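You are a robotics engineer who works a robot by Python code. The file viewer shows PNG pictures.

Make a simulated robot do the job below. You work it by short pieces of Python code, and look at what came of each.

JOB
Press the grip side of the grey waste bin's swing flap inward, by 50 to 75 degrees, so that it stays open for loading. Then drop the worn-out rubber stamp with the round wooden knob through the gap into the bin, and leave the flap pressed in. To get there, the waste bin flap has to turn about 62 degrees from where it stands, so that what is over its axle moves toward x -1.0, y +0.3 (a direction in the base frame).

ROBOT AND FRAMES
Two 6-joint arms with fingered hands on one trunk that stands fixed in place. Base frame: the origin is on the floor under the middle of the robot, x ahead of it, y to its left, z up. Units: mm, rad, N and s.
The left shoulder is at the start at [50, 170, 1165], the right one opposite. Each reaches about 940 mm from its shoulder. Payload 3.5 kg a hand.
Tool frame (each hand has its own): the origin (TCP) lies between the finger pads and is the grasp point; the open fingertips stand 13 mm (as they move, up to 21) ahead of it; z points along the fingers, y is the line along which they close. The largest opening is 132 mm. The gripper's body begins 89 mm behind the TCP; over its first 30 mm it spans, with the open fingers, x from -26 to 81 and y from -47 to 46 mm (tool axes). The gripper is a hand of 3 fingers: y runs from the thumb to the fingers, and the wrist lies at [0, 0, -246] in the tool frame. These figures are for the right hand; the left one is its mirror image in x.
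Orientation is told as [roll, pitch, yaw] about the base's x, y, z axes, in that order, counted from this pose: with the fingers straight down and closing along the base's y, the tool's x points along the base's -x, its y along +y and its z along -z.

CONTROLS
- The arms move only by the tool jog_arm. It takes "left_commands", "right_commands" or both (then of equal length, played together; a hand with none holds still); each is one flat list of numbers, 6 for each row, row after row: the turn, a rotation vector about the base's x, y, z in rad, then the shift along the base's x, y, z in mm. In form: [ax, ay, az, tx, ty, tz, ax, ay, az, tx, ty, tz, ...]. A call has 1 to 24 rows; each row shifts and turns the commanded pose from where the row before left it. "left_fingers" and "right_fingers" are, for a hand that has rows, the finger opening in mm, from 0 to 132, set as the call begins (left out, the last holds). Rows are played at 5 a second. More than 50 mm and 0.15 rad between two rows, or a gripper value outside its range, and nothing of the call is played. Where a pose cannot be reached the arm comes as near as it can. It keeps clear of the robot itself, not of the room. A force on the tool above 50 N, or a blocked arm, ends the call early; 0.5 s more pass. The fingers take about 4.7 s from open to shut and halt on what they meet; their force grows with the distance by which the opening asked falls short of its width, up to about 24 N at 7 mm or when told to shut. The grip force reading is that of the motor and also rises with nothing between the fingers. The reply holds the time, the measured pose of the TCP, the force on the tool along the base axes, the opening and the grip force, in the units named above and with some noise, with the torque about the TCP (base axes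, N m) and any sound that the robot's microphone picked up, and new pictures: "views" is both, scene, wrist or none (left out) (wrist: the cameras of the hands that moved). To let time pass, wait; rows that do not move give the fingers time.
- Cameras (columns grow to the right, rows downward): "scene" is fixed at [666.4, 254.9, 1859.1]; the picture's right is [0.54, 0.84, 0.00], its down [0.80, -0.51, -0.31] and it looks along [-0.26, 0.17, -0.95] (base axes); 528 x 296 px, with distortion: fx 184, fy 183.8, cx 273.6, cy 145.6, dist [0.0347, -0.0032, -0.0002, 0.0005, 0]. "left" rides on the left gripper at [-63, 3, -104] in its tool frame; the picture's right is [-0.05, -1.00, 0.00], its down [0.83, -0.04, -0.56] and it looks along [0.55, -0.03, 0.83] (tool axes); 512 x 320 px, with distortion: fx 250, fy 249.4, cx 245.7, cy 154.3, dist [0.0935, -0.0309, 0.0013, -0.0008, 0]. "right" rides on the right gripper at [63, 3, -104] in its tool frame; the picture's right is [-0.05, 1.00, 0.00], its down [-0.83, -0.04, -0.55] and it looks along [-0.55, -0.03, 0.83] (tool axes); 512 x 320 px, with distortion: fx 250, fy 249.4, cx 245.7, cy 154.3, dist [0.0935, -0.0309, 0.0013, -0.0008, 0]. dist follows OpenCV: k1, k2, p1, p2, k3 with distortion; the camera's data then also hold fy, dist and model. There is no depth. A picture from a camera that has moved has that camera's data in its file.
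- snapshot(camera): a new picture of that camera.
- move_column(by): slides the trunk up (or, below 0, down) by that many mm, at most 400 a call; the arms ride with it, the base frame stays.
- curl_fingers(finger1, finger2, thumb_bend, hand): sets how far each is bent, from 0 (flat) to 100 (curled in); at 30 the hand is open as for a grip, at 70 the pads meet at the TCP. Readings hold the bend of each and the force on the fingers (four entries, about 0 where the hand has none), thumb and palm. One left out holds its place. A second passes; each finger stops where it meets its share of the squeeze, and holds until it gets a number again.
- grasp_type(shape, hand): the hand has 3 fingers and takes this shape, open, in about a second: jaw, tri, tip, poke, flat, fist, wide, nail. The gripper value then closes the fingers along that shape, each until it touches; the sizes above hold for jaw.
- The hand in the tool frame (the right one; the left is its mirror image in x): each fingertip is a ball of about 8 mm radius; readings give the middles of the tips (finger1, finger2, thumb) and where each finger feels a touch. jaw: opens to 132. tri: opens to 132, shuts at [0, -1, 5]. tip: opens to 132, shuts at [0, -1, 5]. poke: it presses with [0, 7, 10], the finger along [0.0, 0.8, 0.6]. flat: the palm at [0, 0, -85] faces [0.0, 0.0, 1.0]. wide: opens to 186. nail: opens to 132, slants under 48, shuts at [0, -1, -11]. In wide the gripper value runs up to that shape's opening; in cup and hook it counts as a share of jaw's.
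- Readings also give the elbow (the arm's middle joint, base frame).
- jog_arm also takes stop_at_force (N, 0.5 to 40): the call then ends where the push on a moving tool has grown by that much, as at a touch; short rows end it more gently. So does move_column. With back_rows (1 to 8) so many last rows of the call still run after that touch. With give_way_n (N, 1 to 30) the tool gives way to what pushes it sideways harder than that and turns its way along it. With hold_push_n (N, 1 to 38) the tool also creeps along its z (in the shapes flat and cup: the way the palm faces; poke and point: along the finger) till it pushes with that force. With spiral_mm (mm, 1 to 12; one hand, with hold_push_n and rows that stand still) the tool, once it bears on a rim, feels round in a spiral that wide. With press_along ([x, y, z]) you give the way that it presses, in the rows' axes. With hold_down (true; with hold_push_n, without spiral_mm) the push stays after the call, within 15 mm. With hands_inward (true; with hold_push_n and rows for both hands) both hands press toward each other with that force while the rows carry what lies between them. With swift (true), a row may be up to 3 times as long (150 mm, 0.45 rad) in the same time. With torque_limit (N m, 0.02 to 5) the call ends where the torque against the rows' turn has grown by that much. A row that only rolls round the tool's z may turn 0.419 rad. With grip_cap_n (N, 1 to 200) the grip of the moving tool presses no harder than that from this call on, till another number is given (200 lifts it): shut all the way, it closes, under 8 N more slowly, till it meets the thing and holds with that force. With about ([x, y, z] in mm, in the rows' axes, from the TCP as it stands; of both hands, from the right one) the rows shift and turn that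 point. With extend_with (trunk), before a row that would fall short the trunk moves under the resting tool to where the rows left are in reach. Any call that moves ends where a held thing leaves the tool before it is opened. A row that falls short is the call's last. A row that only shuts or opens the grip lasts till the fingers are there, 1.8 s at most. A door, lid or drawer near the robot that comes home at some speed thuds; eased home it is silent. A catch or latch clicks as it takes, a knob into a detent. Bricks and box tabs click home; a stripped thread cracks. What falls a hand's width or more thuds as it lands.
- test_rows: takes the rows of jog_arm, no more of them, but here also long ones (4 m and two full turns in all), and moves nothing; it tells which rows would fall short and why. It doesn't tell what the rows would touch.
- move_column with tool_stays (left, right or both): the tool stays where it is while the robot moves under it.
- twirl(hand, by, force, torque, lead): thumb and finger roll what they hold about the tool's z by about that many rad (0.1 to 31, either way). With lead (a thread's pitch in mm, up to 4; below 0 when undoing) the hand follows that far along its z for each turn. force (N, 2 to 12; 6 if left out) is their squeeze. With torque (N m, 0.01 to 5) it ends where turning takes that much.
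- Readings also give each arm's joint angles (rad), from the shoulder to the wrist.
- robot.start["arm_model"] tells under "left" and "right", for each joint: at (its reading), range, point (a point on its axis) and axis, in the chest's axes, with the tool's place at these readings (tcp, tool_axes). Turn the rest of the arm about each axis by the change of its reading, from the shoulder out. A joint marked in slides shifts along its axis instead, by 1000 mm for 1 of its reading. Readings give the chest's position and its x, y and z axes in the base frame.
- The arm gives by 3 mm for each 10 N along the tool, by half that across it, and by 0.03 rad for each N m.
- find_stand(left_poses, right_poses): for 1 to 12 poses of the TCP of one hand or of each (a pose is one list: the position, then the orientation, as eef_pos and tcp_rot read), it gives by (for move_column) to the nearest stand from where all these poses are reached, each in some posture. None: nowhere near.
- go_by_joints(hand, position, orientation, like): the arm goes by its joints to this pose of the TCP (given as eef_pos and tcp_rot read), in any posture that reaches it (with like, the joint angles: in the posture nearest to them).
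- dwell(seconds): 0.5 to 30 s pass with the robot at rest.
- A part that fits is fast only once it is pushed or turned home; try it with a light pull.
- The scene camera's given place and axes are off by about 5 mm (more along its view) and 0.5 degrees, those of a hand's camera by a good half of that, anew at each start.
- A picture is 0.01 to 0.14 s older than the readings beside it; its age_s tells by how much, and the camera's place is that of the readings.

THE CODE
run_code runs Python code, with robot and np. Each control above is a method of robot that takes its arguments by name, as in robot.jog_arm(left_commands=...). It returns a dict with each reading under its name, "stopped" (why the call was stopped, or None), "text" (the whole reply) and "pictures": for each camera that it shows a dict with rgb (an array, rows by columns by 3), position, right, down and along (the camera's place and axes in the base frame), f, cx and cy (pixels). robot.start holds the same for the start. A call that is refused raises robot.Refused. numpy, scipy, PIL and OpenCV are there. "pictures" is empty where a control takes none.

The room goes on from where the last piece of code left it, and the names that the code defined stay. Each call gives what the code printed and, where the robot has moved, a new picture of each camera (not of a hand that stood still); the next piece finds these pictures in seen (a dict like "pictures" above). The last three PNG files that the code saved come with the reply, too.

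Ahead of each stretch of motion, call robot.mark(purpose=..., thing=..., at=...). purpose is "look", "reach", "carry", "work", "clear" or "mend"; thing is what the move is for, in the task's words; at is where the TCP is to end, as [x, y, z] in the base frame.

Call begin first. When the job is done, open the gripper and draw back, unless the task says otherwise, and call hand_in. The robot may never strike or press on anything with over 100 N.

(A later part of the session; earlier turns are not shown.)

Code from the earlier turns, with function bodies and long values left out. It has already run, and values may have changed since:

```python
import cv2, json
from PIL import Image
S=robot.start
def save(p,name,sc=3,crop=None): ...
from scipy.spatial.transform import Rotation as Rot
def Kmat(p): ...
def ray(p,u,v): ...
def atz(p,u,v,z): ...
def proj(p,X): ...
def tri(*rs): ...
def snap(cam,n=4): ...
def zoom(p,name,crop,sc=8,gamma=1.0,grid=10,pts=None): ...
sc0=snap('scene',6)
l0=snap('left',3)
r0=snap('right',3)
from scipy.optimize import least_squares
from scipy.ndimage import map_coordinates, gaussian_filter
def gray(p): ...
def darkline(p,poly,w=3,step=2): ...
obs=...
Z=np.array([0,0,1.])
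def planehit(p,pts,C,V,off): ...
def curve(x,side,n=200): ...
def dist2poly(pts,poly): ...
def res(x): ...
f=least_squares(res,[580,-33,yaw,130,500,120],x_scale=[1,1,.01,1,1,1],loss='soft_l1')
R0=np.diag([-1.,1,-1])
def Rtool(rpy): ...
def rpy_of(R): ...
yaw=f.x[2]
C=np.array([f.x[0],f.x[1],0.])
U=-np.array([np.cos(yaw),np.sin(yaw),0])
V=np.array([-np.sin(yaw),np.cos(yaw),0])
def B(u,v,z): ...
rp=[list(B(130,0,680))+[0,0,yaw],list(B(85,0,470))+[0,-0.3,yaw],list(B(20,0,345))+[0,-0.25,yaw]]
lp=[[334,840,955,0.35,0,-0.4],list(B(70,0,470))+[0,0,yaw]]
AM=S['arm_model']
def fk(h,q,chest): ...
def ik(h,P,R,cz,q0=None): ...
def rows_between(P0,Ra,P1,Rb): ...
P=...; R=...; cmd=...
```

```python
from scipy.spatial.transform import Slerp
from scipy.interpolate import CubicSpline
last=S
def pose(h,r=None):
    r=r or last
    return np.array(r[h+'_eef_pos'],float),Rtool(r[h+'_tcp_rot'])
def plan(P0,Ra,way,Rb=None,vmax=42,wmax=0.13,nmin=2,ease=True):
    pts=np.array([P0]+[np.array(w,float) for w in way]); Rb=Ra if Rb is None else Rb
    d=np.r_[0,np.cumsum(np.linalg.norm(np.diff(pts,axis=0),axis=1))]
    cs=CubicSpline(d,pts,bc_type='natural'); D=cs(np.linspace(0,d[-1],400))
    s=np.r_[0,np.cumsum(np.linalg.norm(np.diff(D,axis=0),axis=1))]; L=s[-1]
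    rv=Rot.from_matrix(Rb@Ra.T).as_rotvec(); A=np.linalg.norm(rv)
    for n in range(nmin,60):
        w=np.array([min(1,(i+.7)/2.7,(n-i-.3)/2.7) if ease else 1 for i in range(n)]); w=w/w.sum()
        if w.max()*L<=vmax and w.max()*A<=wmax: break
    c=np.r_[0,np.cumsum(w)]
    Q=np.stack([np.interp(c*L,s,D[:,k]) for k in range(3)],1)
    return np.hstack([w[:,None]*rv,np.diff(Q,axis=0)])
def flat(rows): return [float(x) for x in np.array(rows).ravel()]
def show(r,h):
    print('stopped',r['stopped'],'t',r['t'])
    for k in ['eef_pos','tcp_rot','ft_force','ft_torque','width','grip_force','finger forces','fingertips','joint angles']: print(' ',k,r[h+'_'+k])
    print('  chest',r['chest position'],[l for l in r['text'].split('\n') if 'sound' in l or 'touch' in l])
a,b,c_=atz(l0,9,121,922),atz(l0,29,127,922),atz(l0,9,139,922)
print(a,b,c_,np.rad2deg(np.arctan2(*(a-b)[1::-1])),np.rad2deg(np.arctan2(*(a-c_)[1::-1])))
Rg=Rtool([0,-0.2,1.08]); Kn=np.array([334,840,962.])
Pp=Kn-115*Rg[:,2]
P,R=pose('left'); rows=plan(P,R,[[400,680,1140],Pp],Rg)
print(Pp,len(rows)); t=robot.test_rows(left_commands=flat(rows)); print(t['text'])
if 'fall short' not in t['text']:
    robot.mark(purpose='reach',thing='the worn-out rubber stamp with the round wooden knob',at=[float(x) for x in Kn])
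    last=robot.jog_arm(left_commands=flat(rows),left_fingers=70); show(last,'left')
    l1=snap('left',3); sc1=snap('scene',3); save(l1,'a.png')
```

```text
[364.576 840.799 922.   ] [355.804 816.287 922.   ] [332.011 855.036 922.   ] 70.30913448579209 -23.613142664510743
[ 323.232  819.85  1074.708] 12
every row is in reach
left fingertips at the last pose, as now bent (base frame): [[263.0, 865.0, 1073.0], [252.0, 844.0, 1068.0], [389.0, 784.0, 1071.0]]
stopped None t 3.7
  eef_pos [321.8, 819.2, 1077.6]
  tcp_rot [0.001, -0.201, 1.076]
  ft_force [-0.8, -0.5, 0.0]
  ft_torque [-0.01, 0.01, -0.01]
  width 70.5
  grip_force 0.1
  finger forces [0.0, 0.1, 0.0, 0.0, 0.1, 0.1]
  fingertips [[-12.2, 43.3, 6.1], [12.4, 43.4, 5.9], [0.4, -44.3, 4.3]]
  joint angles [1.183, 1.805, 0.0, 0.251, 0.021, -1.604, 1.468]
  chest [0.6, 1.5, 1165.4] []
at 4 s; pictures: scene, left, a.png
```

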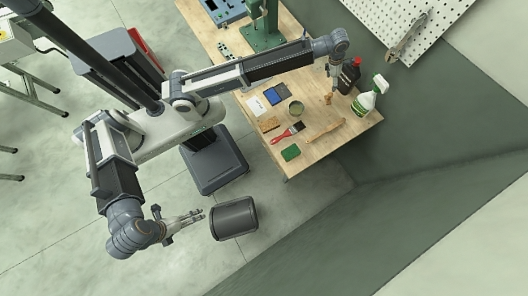

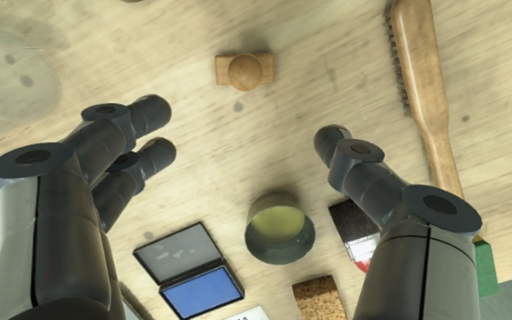

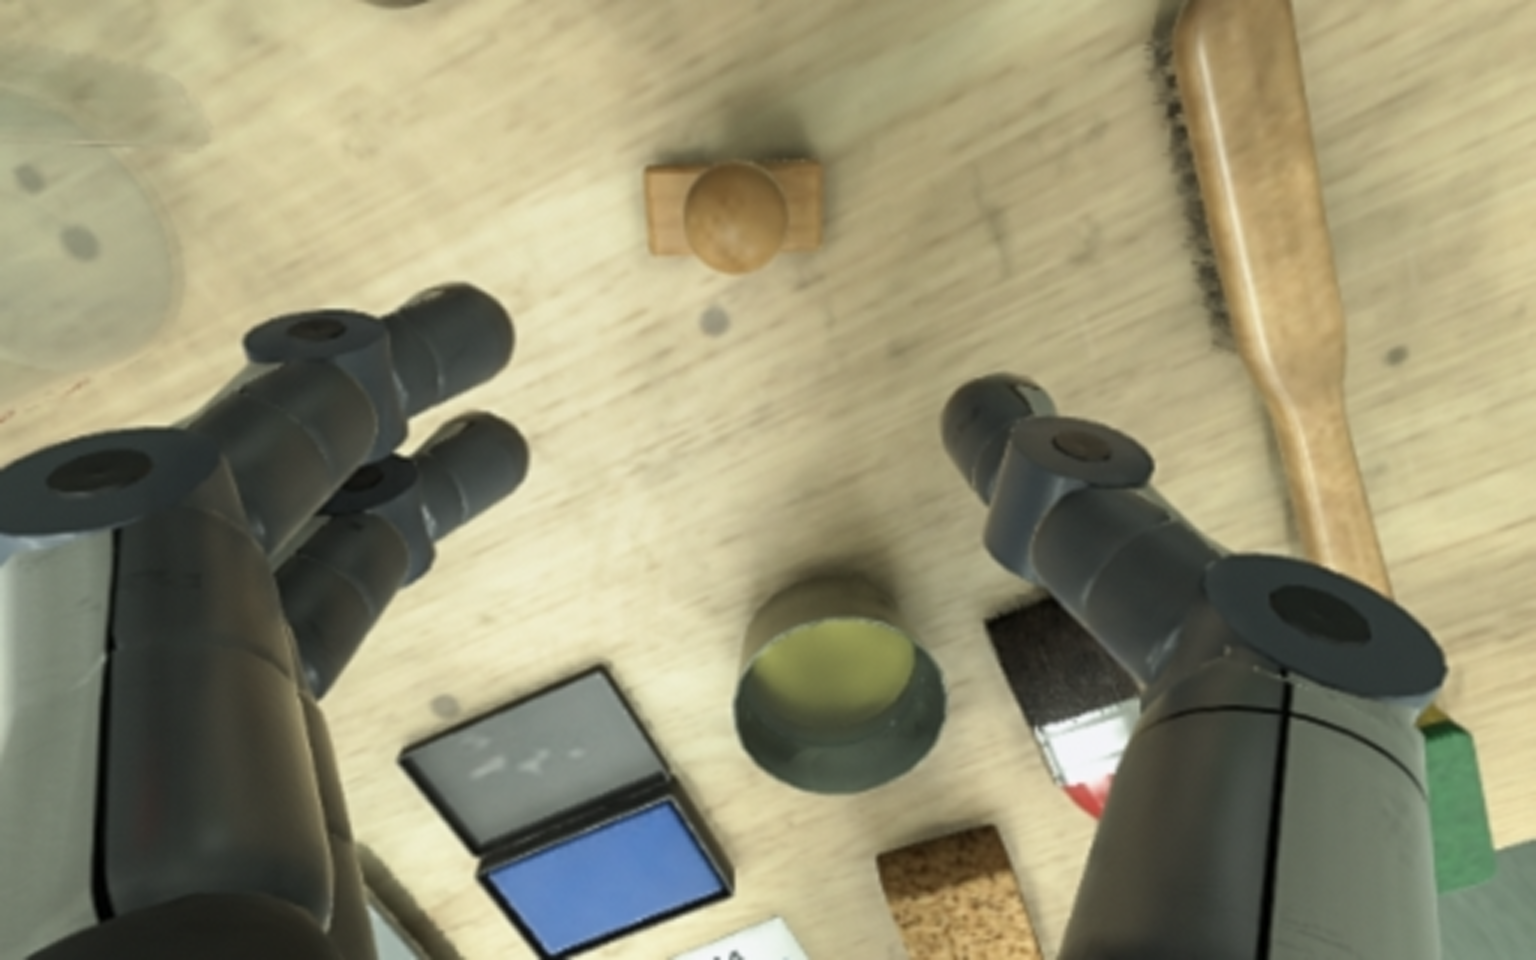

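```python
zoom(l1,'a.png',(205,40,285,100),12); zoom(sc1,'b.png',(305,60,365,120),14)
print(tri(ray(l1,245,72),ray(sc0,329.8,94.2)))
print(tri(ray(l1,273.5,54.5),ray(l0,9,121)),tri(ray(l1,273,83),ray(l0,29.5,126.5)))
for z in (920,925): print([atz(l1,u,v,z) for u,v in [(215,56),(273.5,54.5),(273,83),(216.5,84)]])
for z in (960,965,970): print(atz(l1,245,72,z),np.linalg.norm(atz(l1,228,72,z)-atz(l1,262,72,z)))
```

```text
(array([332.851, 842.151, 958.998]), [0.8279308830600646, 0.8279308830600777])
(array([364.745, 842.015, 921.194]), [0.7464862773979202, 0.7464862773979243]) (array([354.86 , 817.457, 919.286]), [0.3830388598615691, 0.3830388598613942])
[array([312.028, 866.181, 920.   ]), array([365.497, 842.337, 920.   ]), array([354.491, 817.367, 920.   ]), array([300.635, 841.89 , 920.   ])]
[array([312.524, 866.041, 925.   ]), array([365.011, 842.636, 925.   ]), array([354.207, 818.124, 925.   ]), array([301.34 , 842.197, 925.   ])]
[333.62  842.582 960.   ] 29.832053024030813
[333.736 842.927 965.   ] 29.18995115093494
[333.851 843.272 970.   ] 28.54784927783917
at 4 s; pictures: a.png, b.png
```

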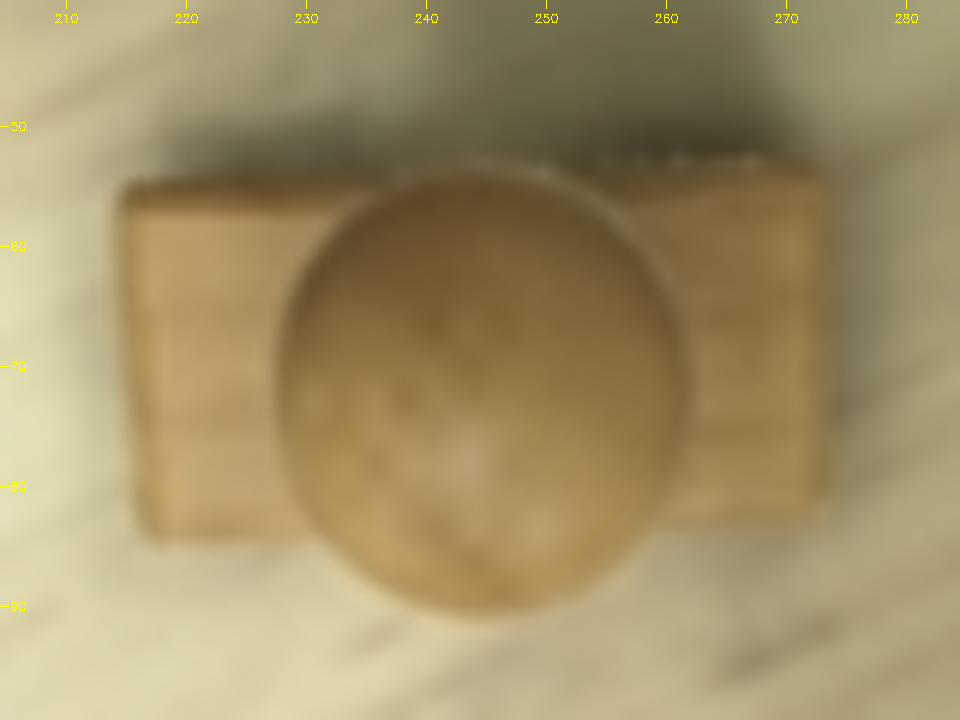

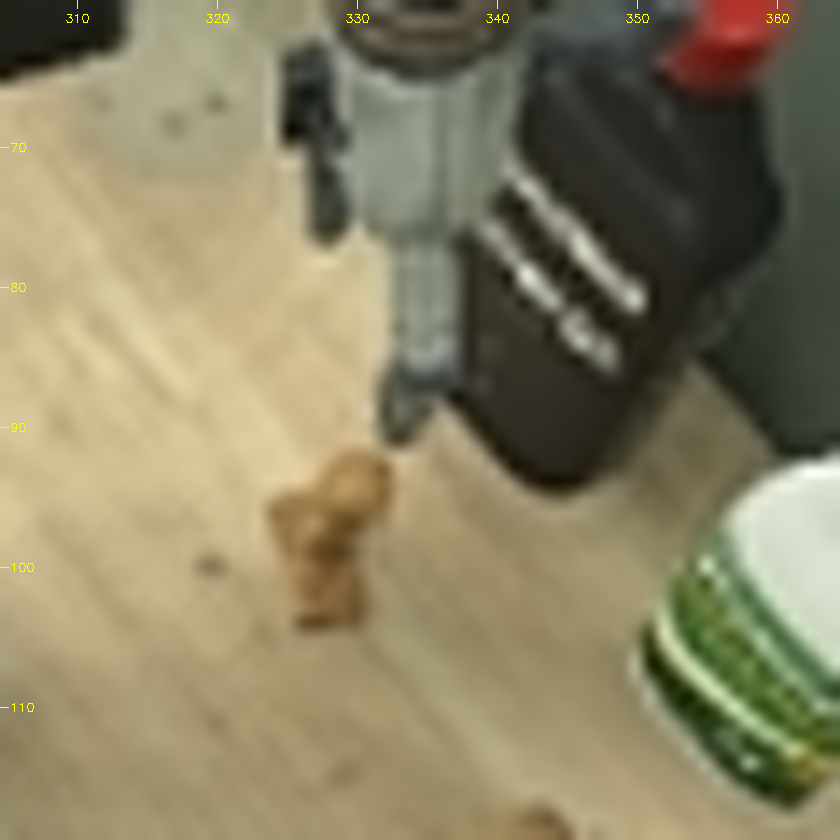

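```python
Rg=Rtool([0,-0.2,1.15]); Kn=np.array([333.4,842.4,959.])
Pg=Kn-2*Rg[:,2]
P,R=pose('left'); rows=plan(P,R,[Pg],Rg,vmax=25)
robot.mark(purpose='reach',thing='the worn-out rubber stamp with the round wooden knob',at=[float(x) for x in Pg])
last=robot.jog_arm(left_commands=flat(rows),left_fingers=54); show(last,'left'); print(Pg)
l2=snap('left',2); zoom(l2,'a.png',(130,70,360,220),6,pts=proj(l2,[Kn,last['left_eef_pos']]))
```

```text
stopped None t 5.4
  eef_pos [335.3, 841.3, 958.8]
  tcp_rot [0.0, -0.197, 1.155]
  ft_force [-0.3, 0.5, 1.0]
  ft_torque [-0.01, -0.01, 0.05]
  width 53.6
  grip_force 0.0
  finger forces [0.0, 0.0, 0.0, 0.0, 0.0, 0.0]
  fingertips [[-11.8, 34.7, 5.2], [12.1, 34.8, 5.2], [0.2, -36.0, 4.6]]
  joint angles [1.173, 1.625, 0.0, 0.26, 0.003, -1.428, 1.552]
  chest [0.7, 1.5, 1165.4] []
[333.238 842.037 960.96 ]
at 5 s; pictures: scene, left, a.png
```

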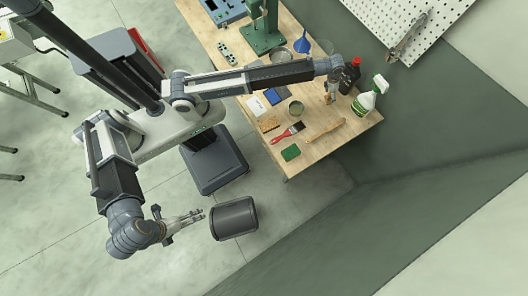

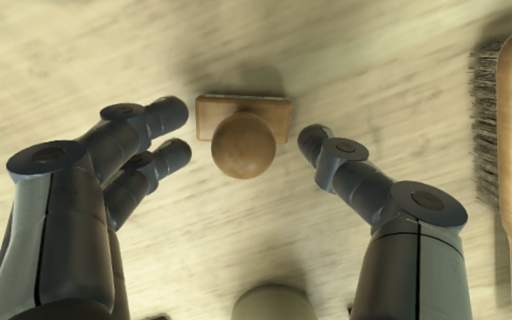

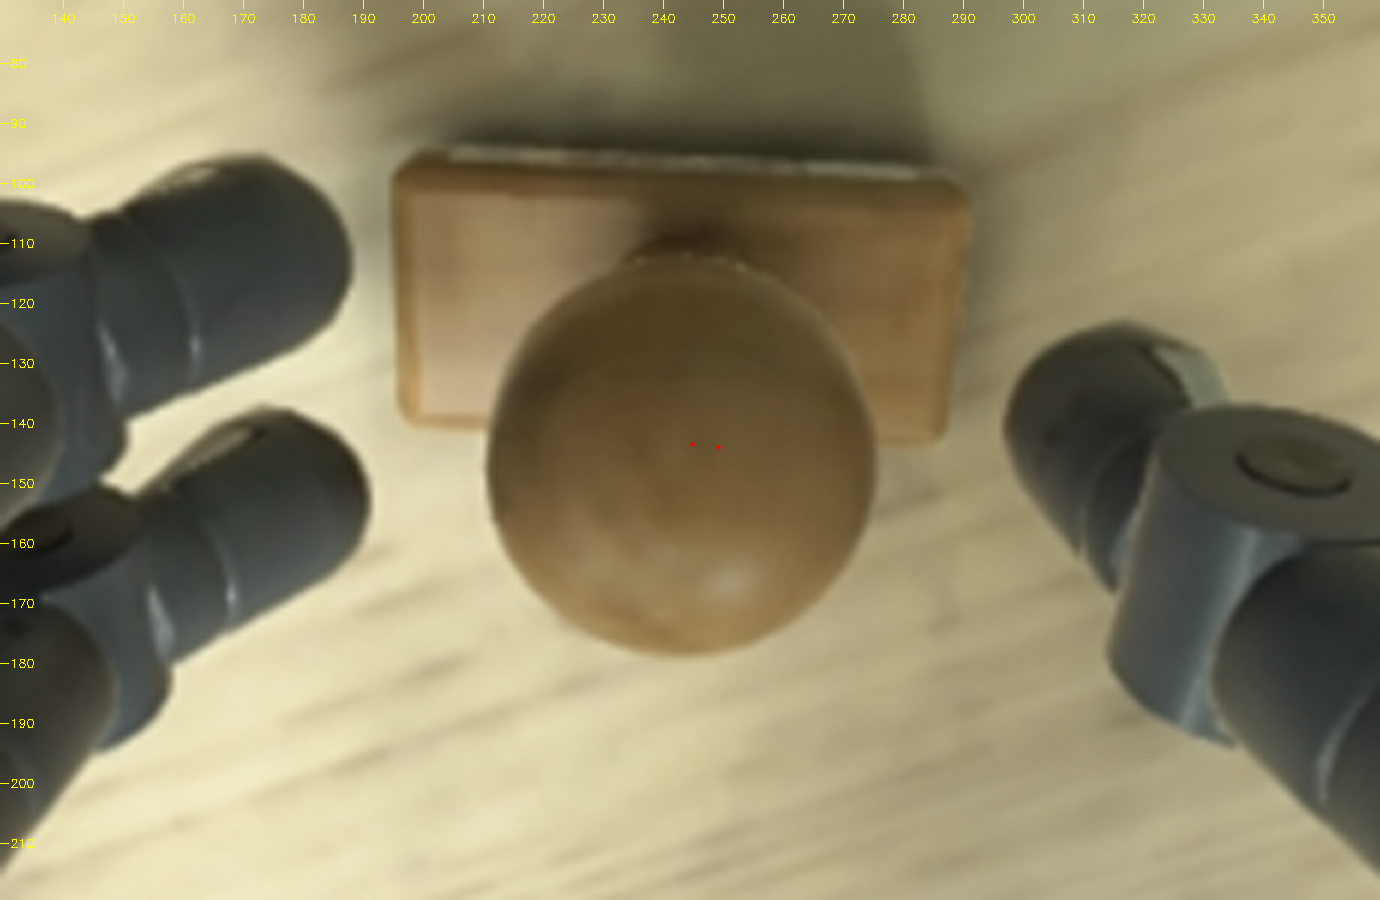

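```python
P,R=pose('left'); d=-5*R[:,2]+1.0*R[:,1]
last=robot.jog_arm(left_commands=flat([[0,0,0,*d]]+[[0]*6]*5),left_fingers=0,grip_cap_n=12); show(last,'left')
l3=snap('left',2); zoom(l3,'a.png',(130,70,360,220),6)
```

```text
stopped None t 7.0
  eef_pos [332.7, 839.6, 964.9]
  tcp_rot [0.0, -0.197, 1.155]
  ft_force [0.9, -0.7, 1.0]
  ft_torque [-0.01, 0.01, 0.01]
  width 25.0
  grip_force 11.9
  finger forces [3.6, 3.9, 0.0, 0.0, 7.8, 0.0]
  fingertips [[-11.7, 19.7, 4.8], [11.7, 21.4, 5.0], [-0.3, -20.1, 4.6]]
  joint angles [1.175, 1.632, 0.0, 0.26, 0.005, -1.435, 1.55]
  chest [0.7, 1.6, 1165.3] ['left_touch: [[-8.2, 15.3, 5.2], [8.8, 16.1, 4.3], [1.0, -13.3, 3.7]]']
at 7 s; pictures: scene, left, a.png
```

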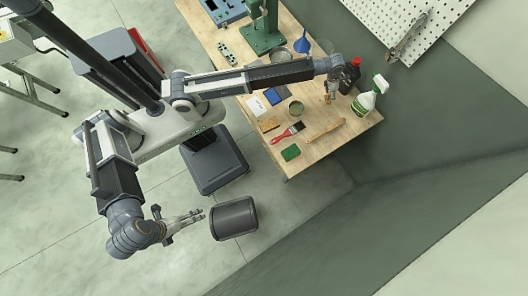

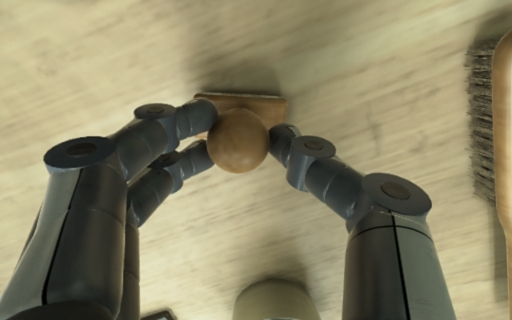

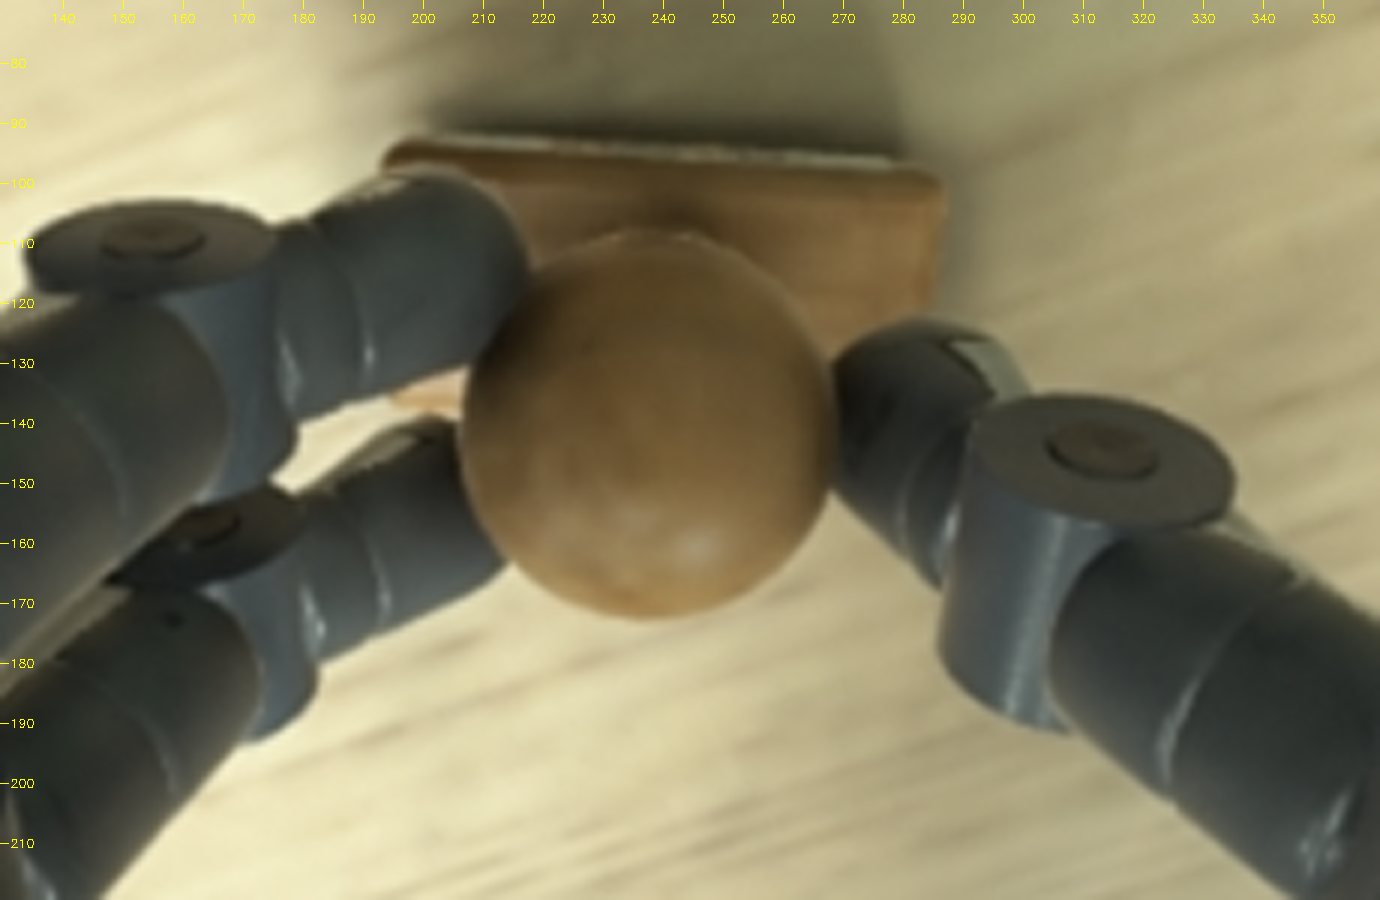

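```python
def cam_at(h,P,R):
    p0=l3 if h=='left' else r0
    Pq,Rq=pose(h)
    p=dict(p0); T=R@Rq.T
    p['position']=P+T@(np.array(p0['position'])-Pq)
    for k in ['right','down','along']: p[k]=T@np.array(p0[k])
    return p
ims=[]
for Pw,rpy in [([600,240,740],[0,-0.2,0.1]),([640,240,760],[0,-0.3,-0.1]),([620,240,760],[0,-0.4,-0.29]),([620,240,760],[0,-0.3,0.2])]:
    p=cam_at('left',np.array(Pw,float),Rtool(rpy)); im=np.asarray(l3['rgb']).astype(np.uint8).copy()
    for s in (-1,1): cv2.polylines(im,[proj(p,curve(f.x,s)).astype(np.int32)],False,(255,0,0),1)
    cv2.polylines(im,[proj(p,[B(-100,130,540),B(-100,-130,540),B(20,-130,350),B(20,130,350)]).astype(np.int32)],True,(0,0,255),1)
    ims.append(im); print(ik('left',np.array(Pw,float),Rtool(rpy),885))
Image.fromarray(np.vstack([np.hstack(ims[:2]),np.hstack(ims[2:])])).save('a.png')
```

```text
[ 0.13   1.756 -0.     0.095  0.006 -1.557  1.541]
[ 0.149  1.776  0.     0.116  0.074 -1.486  1.326]
[ 0.202  1.774 -0.     0.079  0.188 -1.421  1.084]
[ 0.112  1.784  0.     0.095 -0.026 -1.486  1.657]
at 7 s; pictures: a.png
```

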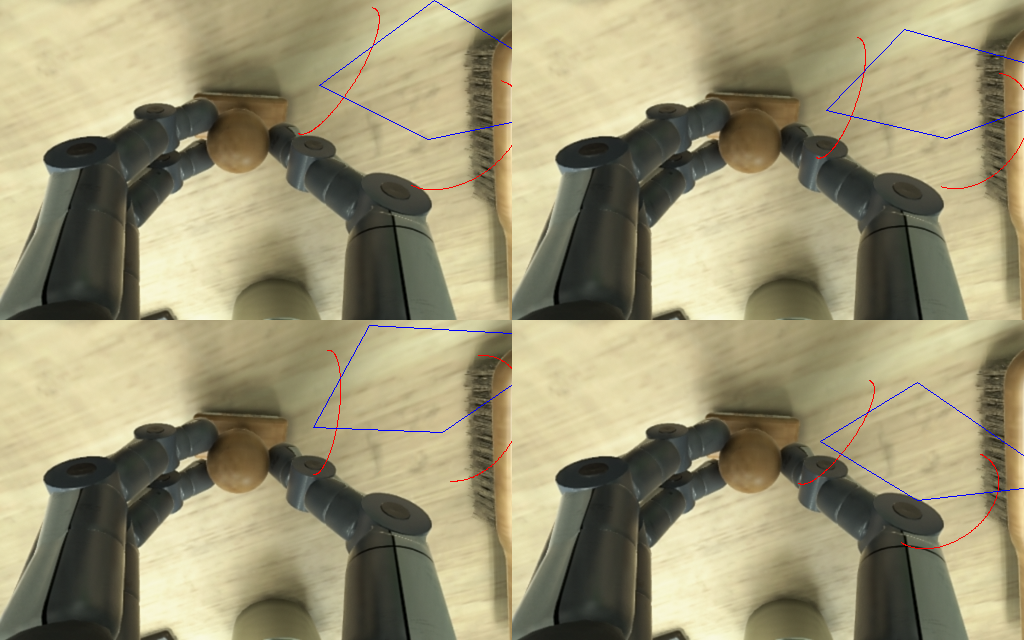

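```python
P,R=pose('left'); Pw=np.array([590,235,1050.]); Rw=Rtool([0,-0.28,-0.12])
lift=np.array([[0,0,0,0,0,8],[0,0,0,0,-1,16],[0,0,0,1,-5,24]],float)
P1=P+lift[:,3:].sum(0)
rows=plan(P1,R,[[345,805,1045],[440,630,1065],[540,410,1060],Pw],Rw,vmax=45)
rows=np.vstack([lift,rows]); print(len(rows)); print((P+np.cumsum(rows[:,3:],0)).round())
t=robot.test_rows(left_commands=flat(rows)); print(t['text'])
if 'fall short' not in t['text']:
    robot.mark(purpose='carry',thing='the worn-out rubber stamp with the round wooden knob',at=[float(x) for x in Pw])
    last=robot.jog_arm(left_commands=flat(rows)); show(last,'left')
    l4=snap('left',3)
```

```text
21
[[ 333.  840.  973.]
 [ 333.  839.  989.]
 [ 334.  834. 1013.]
 [ 336.  827. 1021.]
 [ 343.  810. 1041.]
 [ 359.  777. 1063.]
 [ 378.  740. 1071.]
 [ 399.  703. 1072.]
 [ 420.  666. 1069.]
 [ 441.  628. 1065.]
 [ 461.  591. 1062.]
 [ 480.  553. 1061.]
 [ 499.  514. 1060.]
 [ 516.  475. 1060.]
 [ 531.  435. 1060.]
 [ 545.  395. 1060.]
 [ 558.  354. 1058.]
 [ 569.  313. 1056.]
 [ 580.  272. 1053.]
 [ 587.  246. 1051.]
 [ 590.  235. 1050.]]
every row is in reach
left fingertips at the last pose, as now bent (base frame): [[605.0, 255.0, 1047.0], [582.0, 259.0, 1041.0], [588.0, 217.0, 1045.0]]
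stopped None t 12.4
  eef_pos [588.6, 236.1, 1048.7]
  tcp_rot [-0.004, -0.283, -0.123]
  ft_force [0.8, -0.5, 0.1]
  ft_torque [-0.03, 0.04, 0.0]
  width 24.2
  grip_force 11.8
  finger forces [4.8, 5.7, 0.0, 0.0, 10.6, 0.0]
  fingertips [[-11.7, 19.7, 4.8], [11.7, 21.4, 5.0], [-0.7, -18.8, 4.2]]
  joint angles [0.159, 1.822, 0.0, 0.072, 0.082, -1.55, 1.299]
  chest [0.8, 0.8, 1164.3] ['left_touch: [[-8.2, 15.6, 5.1], [8.6, 16.1, 3.5], [0.9, -13.8, 4.2]]']
at 12 s; pictures: scene, left
```

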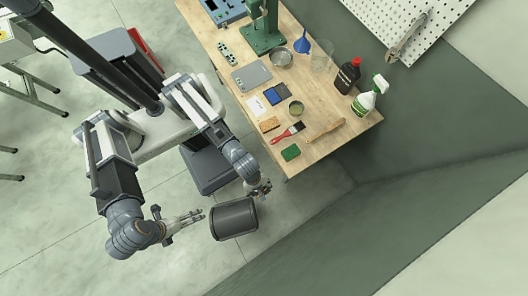

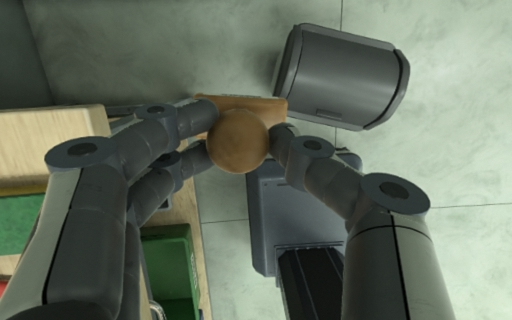

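```python
robot.mark(purpose='reach',thing="the grip side of the grey waste bin's swing flap",at=[550.,-60.,840.])
last=robot.move_column(by=-300); show(last,'right'); show(last,'left')
l5=snap('left',4); r5=snap('right',4); sc5=snap('scene',4)
zoom(l5,'a.png',(260,0,512,200),6,0.7,20); zoom(r5,'b.png',(130,0,400,150),5,0.7,20); zoom(l4,'c.png',(260,10,420,140),8,0.7)
```

```text
stopped None t 16.5
  eef_pos [549.8, -60.0, 838.4]
  tcp_rot [0.002, 0.001, 0.001]
  ft_force [0.9, 0.5, -1.0]
  ft_torque [0.0, 0.0, 0.04]
  width 131.8
  grip_force 0.2
  finger forces [0.1, 0.0, 0.0, 0.0, 0.0, 0.0]
  fingertips [[12.2, 74.7, 5.5], [-12.0, 74.2, 4.9], [0.6, -74.9, 5.0]]
  joint angles [-0.216, 1.984, 0.0, 0.138, 0.0, -1.984, -1.356]
  chest [0.5, -0.3, 862.7] ['left_touch: [[-7.3, 15.4, 4.8], [9.1, 15.3, 3.8], [0.7, -13.1, 4.1]]']
stopped None t 16.5
  eef_pos [589.4, 237.0, 749.8]
  tcp_rot [-0.004, -0.283, -0.123]
  ft_force [-0.5, 0.6, -0.3]
  ft_torque [0.01, -0.02, -0.02]
  width 24.5
  grip_force 11.8
  finger forces [4.6, 6.0, 0.0, 0.0, 11.0, 0.0]
  fingertips [[-11.7, 19.7, 4.8], [12.1, 20.8, 5.8], [-0.7, -18.8, 4.2]]
  joint angles [0.161, 1.827, 0.0, 0.072, 0.082, -1.555, 1.299]
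  chest [0.5, -0.3, 862.7] ['left_touch: [[-7.3, 15.4, 4.8], [9.1, 15.3, 3.8], [0.7, -13.1, 4.1]]']
at 16 s; pictures: scene, right, left, a.png, b.png, c.png
```

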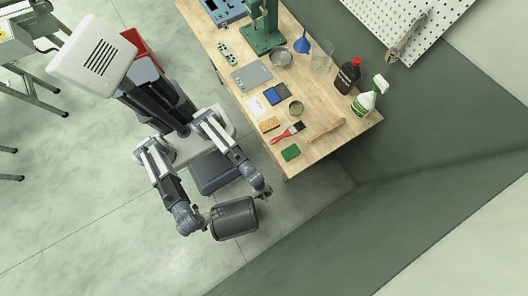

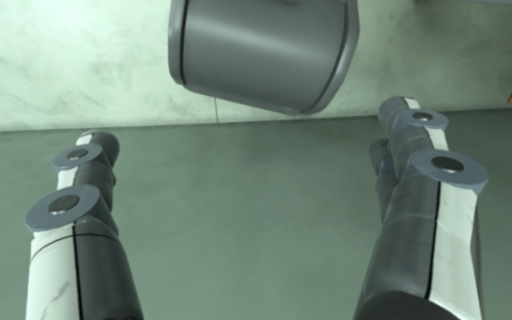

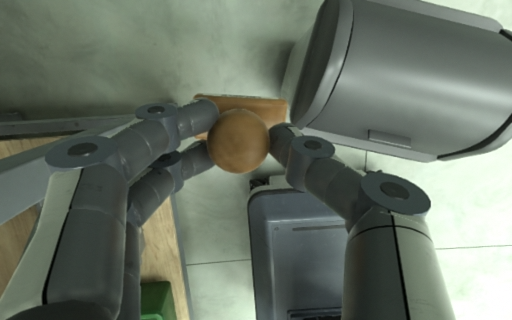

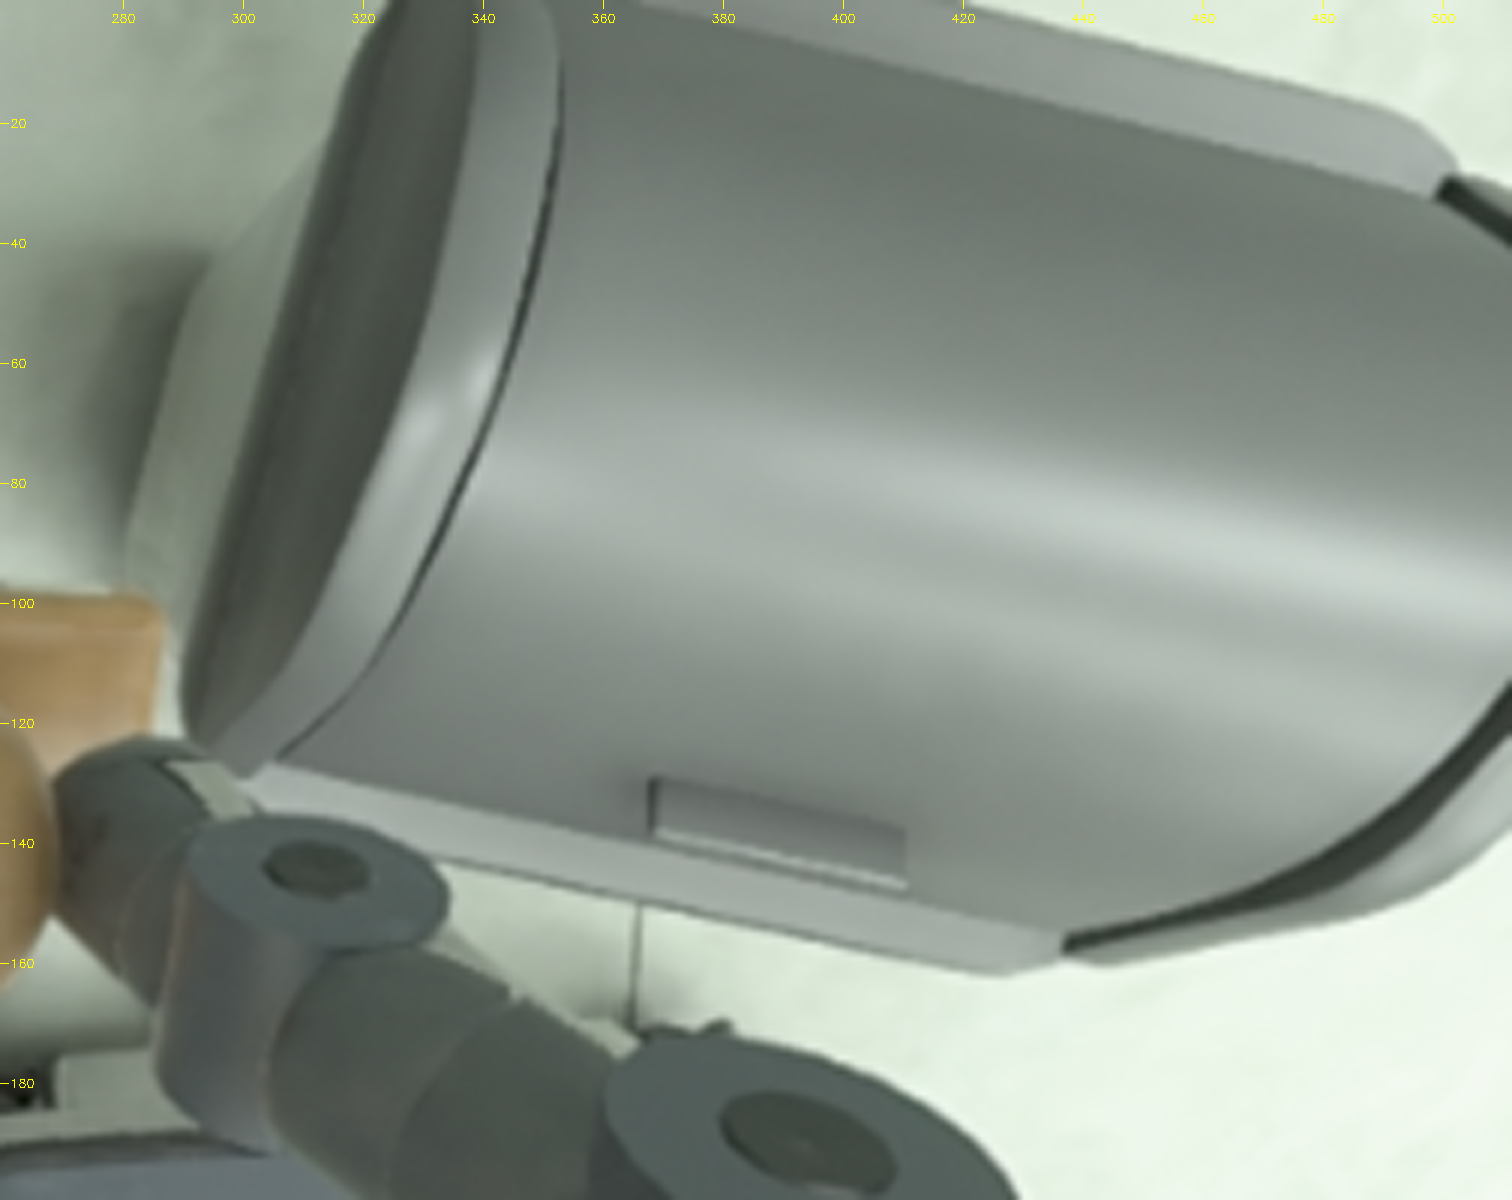

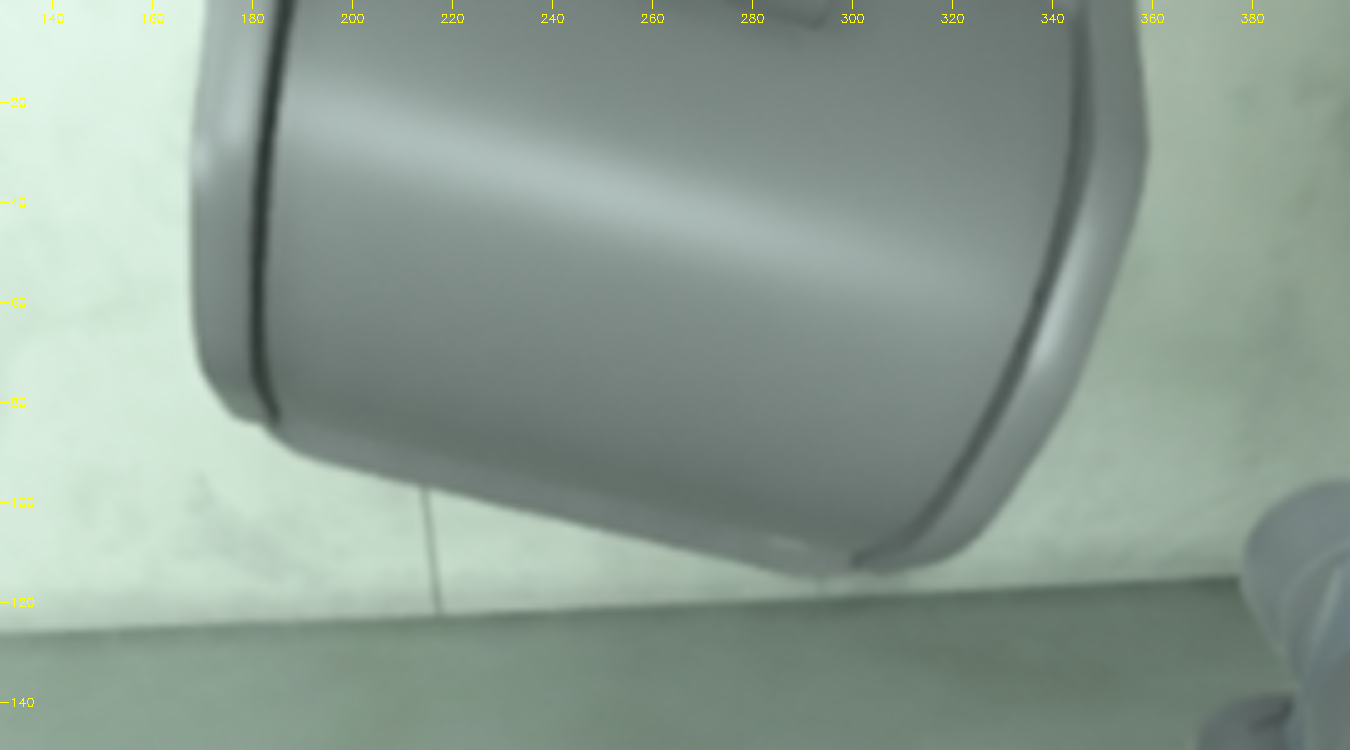

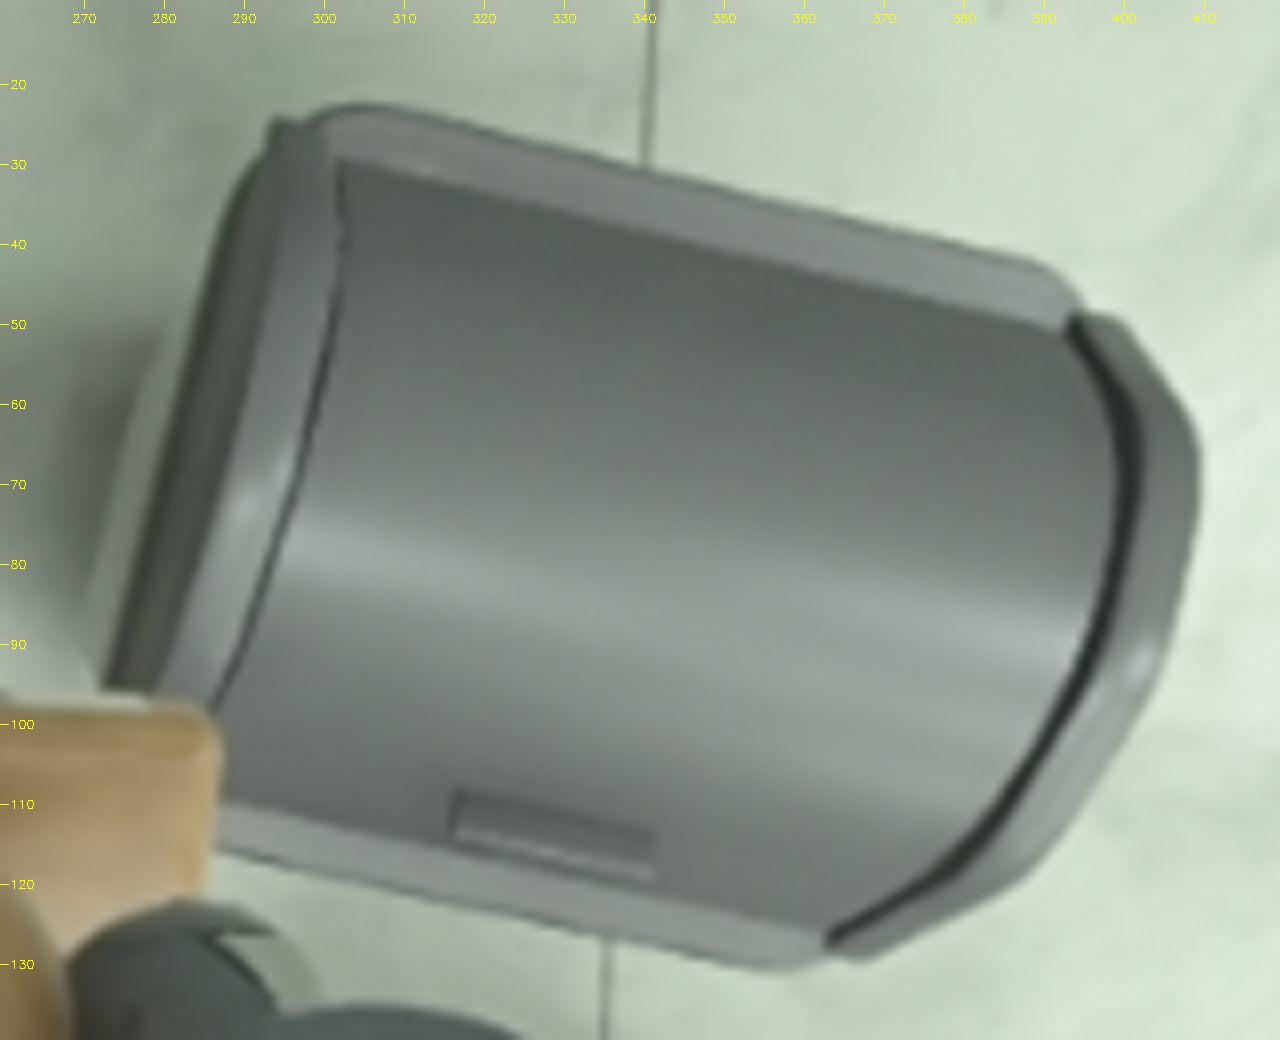

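```python
obs2=obs[:2]+[(r5,-1,darkline(r5,[(187,2),(183,25),(181,50),(181,74),(183.5,81)])),
 (r5,1,darkline(r5,[(345.5,2),(345,28),(338,57),(328,82),(315,103),(304,110)])),
 (l5,1,darkline(l5,[(353,14),(351,33),(346,55),(336,82),(325,104),(314,118),(307,124)])),
 (l4,1,darkline(l4,[(302,42),(300,56),(296,73),(290,90),(287,96)],2)),
 (l4,-1,darkline(l4,[(394.5,52),(400,63),(400,76),(395,94),(386,110),(378,119),(365,126.5)])),
 obs[2]]
def res(x): return np.concatenate([dist2poly(pts,proj(p,curve(x,s))) for p,s,pts in obs2])
f2=least_squares(res,f.x,x_scale=[1,1,.01,1,1,1],loss='soft_l1'); print(f2.x,np.rad2deg(f2.x[2]),np.std(f2.fun))
yaw=f2.x[2]; C=np.array([f2.x[0],f2.x[1],0.]); U=-np.array([np.cos(yaw),np.sin(yaw),0]); V=np.array([-np.sin(yaw),np.cos(yaw),0])
def L(X): X=np.array(X,float)-C; return np.stack([X@U,X@V,X@Z],-1)
def tl(*rs): X,e=tri(*rs); return L(X).round(1),np.round(e,1)
print('grip top +y',tl(ray(l5,369,129),ray(l4,316.8,108.3),ray(r5,293,4.5),ray(l0,407.8,14.7)))
print('grip low +y',tl(ray(l5,369,137.5),ray(l4,316,113.7),ray(l0,406,19.8)))
print('grip low -y',tl(ray(l5,410.5,146.5),ray(l4,341,118.3),ray(l0,428,28.7)))
print('grip top -y',tl(ray(l5,410.5,137.5),ray(l4,341.3,113.3),ray(l0,429.5,23.7)))
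print('near -y',tl(ray(l5,436.5,155.5),ray(l4,362.7,126.3),ray(l0,439,41.5)))
print('near +y',tl(ray(l5,305.5,126),ray(l0,367.5,10.7)))
print('far -y',tl(ray(l5,498.5,32.5),ray(l4,392.7,51),ray(r0,204,52.5)))
print('far +y',tl(ray(l4,301.7,29),ray(r0,284,73)))
import matplotlib; matplotlib.use('Agg'); import matplotlib.pyplot as plt
plt.figure(figsize=(12,7))
for p,s,pts in obs2:
    q=L(planehit(p,pts,C,V,s*f2.x[3])); plt.plot(q[:,0],q[:,2],'.')
q=L(curve(f2.x,1)); plt.plot(q[:,0],q[:,2]); plt.axis('equal'); plt.ylim(370,520); plt.grid(); plt.savefig('a.png')
zoom(l5,'b.png',(425,90,512,170),12,0.5); 
```

```text
[584.462 -36.943  -0.294 133.005 485.038 109.627] -16.85894206770062 0.8051675911372305
grip top +y (array([ 86.3,  37.2, 439.5]), array([0.8, 2.4, 8.1, 5.7]))
grip low +y (array([102.7,  34.3, 441.9]), array([3.1, 1.8, 1.5]))
grip low -y (array([101.6, -38.2, 445.4]), array([2.1, 1.2, 1.8]))
grip top -y (array([ 88.4, -39.2, 434.7]), array([2.7, 1.6, 2.4]))
near -y (array([ 115.7, -135.7,  387.7]), array([2.6, 0.1, 2.5]))
near +y (array([114.3, 121.9, 367.4]), array([1., 1.]))
far -y (array([-108.3, -132.5,  397.3]), array([1.7, 5. , 6.6]))
far +y (array([-107.9,  132.4,  403.3]), array([4.2, 4.2]))
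Traceback (most recent call last):
  File "code14", line 21, in <module>
    import matplotlib; matplotlib.use('Agg'); import matplotlib.pyplot as plt
    ^^^^^^^^^^^^^^^^^
ModuleNotFoundError: No module named 'matplotlib'
at 16 s; pictures: none, as the robot has not moved
```

```python
def adj(p,e):
    M=np.stack([p['right'],p['down'],p['along']],1); q=dict(p)
    q['position']=np.array(p['position'])+M@e[:3]; M2=M@Rot.from_rotvec(e[3:6]).as_matrix()
    q['right'],q['down'],q['along']=M2.T; return q
for p in (l0,l1,l2,l3,l4,l5): p['cam']=0
for p in (r0,r5): p['cam']=1
for p in (sc0,sc1,sc5): p['cam']=2
def curve(x,side,n=200):
    cx,cy,yw,W,zt,A,Bb=x[:7]
    U=-np.array([np.cos(yw),np.sin(yw),0]); V=np.array([-np.sin(yw),np.cos(yw),0])
    a=np.linspace(-1.6,1.6,n)
    return np.array([cx,cy,zt-Bb])+side*W*V+(A*np.sin(a)[:,None]*U+Bb*np.cos(a)[:,None]*Z)
ptsets=[[(l5,369,129),(l4,316.8,108.3),(r5,293,4.5),(l0,407.8,14.7)],[(l5,369,137.5),(l4,316,113.7),(l0,406,19.8)],
 [(l5,410.5,146.5),(l4,341,118.3),(l0,428,28.7)],[(l5,410.5,137.5),(l4,341.3,113.3),(l0,429.5,23.7),(sc0,225.7,206.3)],
 [(l5,436.5,155.5),(l4,362.7,126.3),(l0,439,41.5),(sc0,213.7,207)],[(l5,498.5,32.5),(l4,392.7,51),(r0,204,52.5),(sc0,218.5,238.5)],
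 [(l0,170,53.5),(sc0,307.3,140.8)],[(l1,273.5,54.5),(l0,9,121)],[(l1,245,72),(sc0,329.8,94.2),(l2,243,145.5)]]
obs3=obs2+[obs[3],obs[4]]
def res(x):
    E=x[7:].reshape(3,6); out=[dist2poly(pts,proj(adj(p,E[p['cam']]),curve(x,s)))/1.2 for p,s,pts in obs3]
    for ps in ptsets:
        cams=[adj(p,E[p['cam']]) for p,u,v in ps]; X,_=tri(*[ray(c,u,v) for c,(p,u,v) in zip(cams,ps)])
        out+= [(proj(c,X)[0]-[u,v])/0.6 for c,(p,u,v) in zip(cams,ps)]
    out.append((E/np.array([[2.5]*3+[.005]*3]*2+[[5,5,8]+[.009]*3])).ravel())
    return np.concatenate(out)
f3=least_squares(res,np.r_[f2.x,f2.x[5],np.zeros(18)],x_scale=[1,1,.01,1,1,1,1]+[1,1,1,.002,.002,.002]*3,loss='soft_l1',max_nfev=25)
E=f3.x[7:].reshape(3,6); print(f3.x[:7],E,np.std(f3.fun))
A=lambda p: adj(p,E[p['cam']])
yaw=f3.x[2]; C=np.array([f3.x[0],f3.x[1],0.]); U=-np.array([np.cos(yaw),np.sin(yaw),0]); V=np.array([-np.sin(yaw),np.cos(yaw),0]); W=f3.x[3]
for ps in ptsets[:6]: print(tl(*[ray(A(p),u,v) for p,u,v in ps]))
im=np.full((700,1200,3),255,np.uint8)
def px(u,z): return int(600+4*u),int(700-4*(z-350))
for u in range(-140,141,20): cv2.line(im,px(u,350),px(u,525),(220,220,220)); cv2.putText(im,str(u),px(u,352),0,.4,(0,0,0))
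for z in range(360,525,20): cv2.line(im,px(-150,z),px(150,z),(220,220,220)); cv2.putText(im,str(z),px(-149,z),0,.4,(0,0,0))
rng=np.random.default_rng(1)
for p,s,pts in obs3:
    col=tuple(int(c) for c in rng.integers(0,220,3))
    for q in L(planehit(A(p),pts,C,V,s*W)): cv2.circle(im,px(q[0],q[2]),3,col,-1)
cv2.polylines(im,[np.array([px(q[0],q[2]) for q in L(curve(f3.x,1))])],False,(0,0,0))
Image.fromarray(im).save('a.png'); zoom(l5,'b.png',(425,90,512,170),12,0.5)
```

```text
[586.236 -36.374  -0.298 132.931 489.253 116.79  140.46 ] [[ -1.292   1.836  -0.627   0.011   0.003   0.002]
 [  0.583  -1.505  -4.683   0.002   0.002   0.002]
 [  0.279  -1.919 -14.568  -0.002   0.001  -0.007]] 0.33998417849069984
(array([ 84.9,  36.7, 441.9]), array([0.5, 0.8, 0.2, 0.8]))
(array([ 98.4,  37.5, 451.9]), array([1. , 0.2, 0.9]))
(array([ 97.2, -34.7, 454.2]), array([1. , 1.1, 0.5]))
(array([ 85.2, -34.2, 446.5]), array([1.1, 2.4, 0.4, 3.5]))
(array([ 110.5, -134.4,  392.7]), array([1.7, 0.7, 2.3, 0.7]))
(array([-108.9, -132.7,  400.2]), array([0.2, 0.6, 0.9, 1. ]))
at 16 s; pictures: a.png, b.png
```

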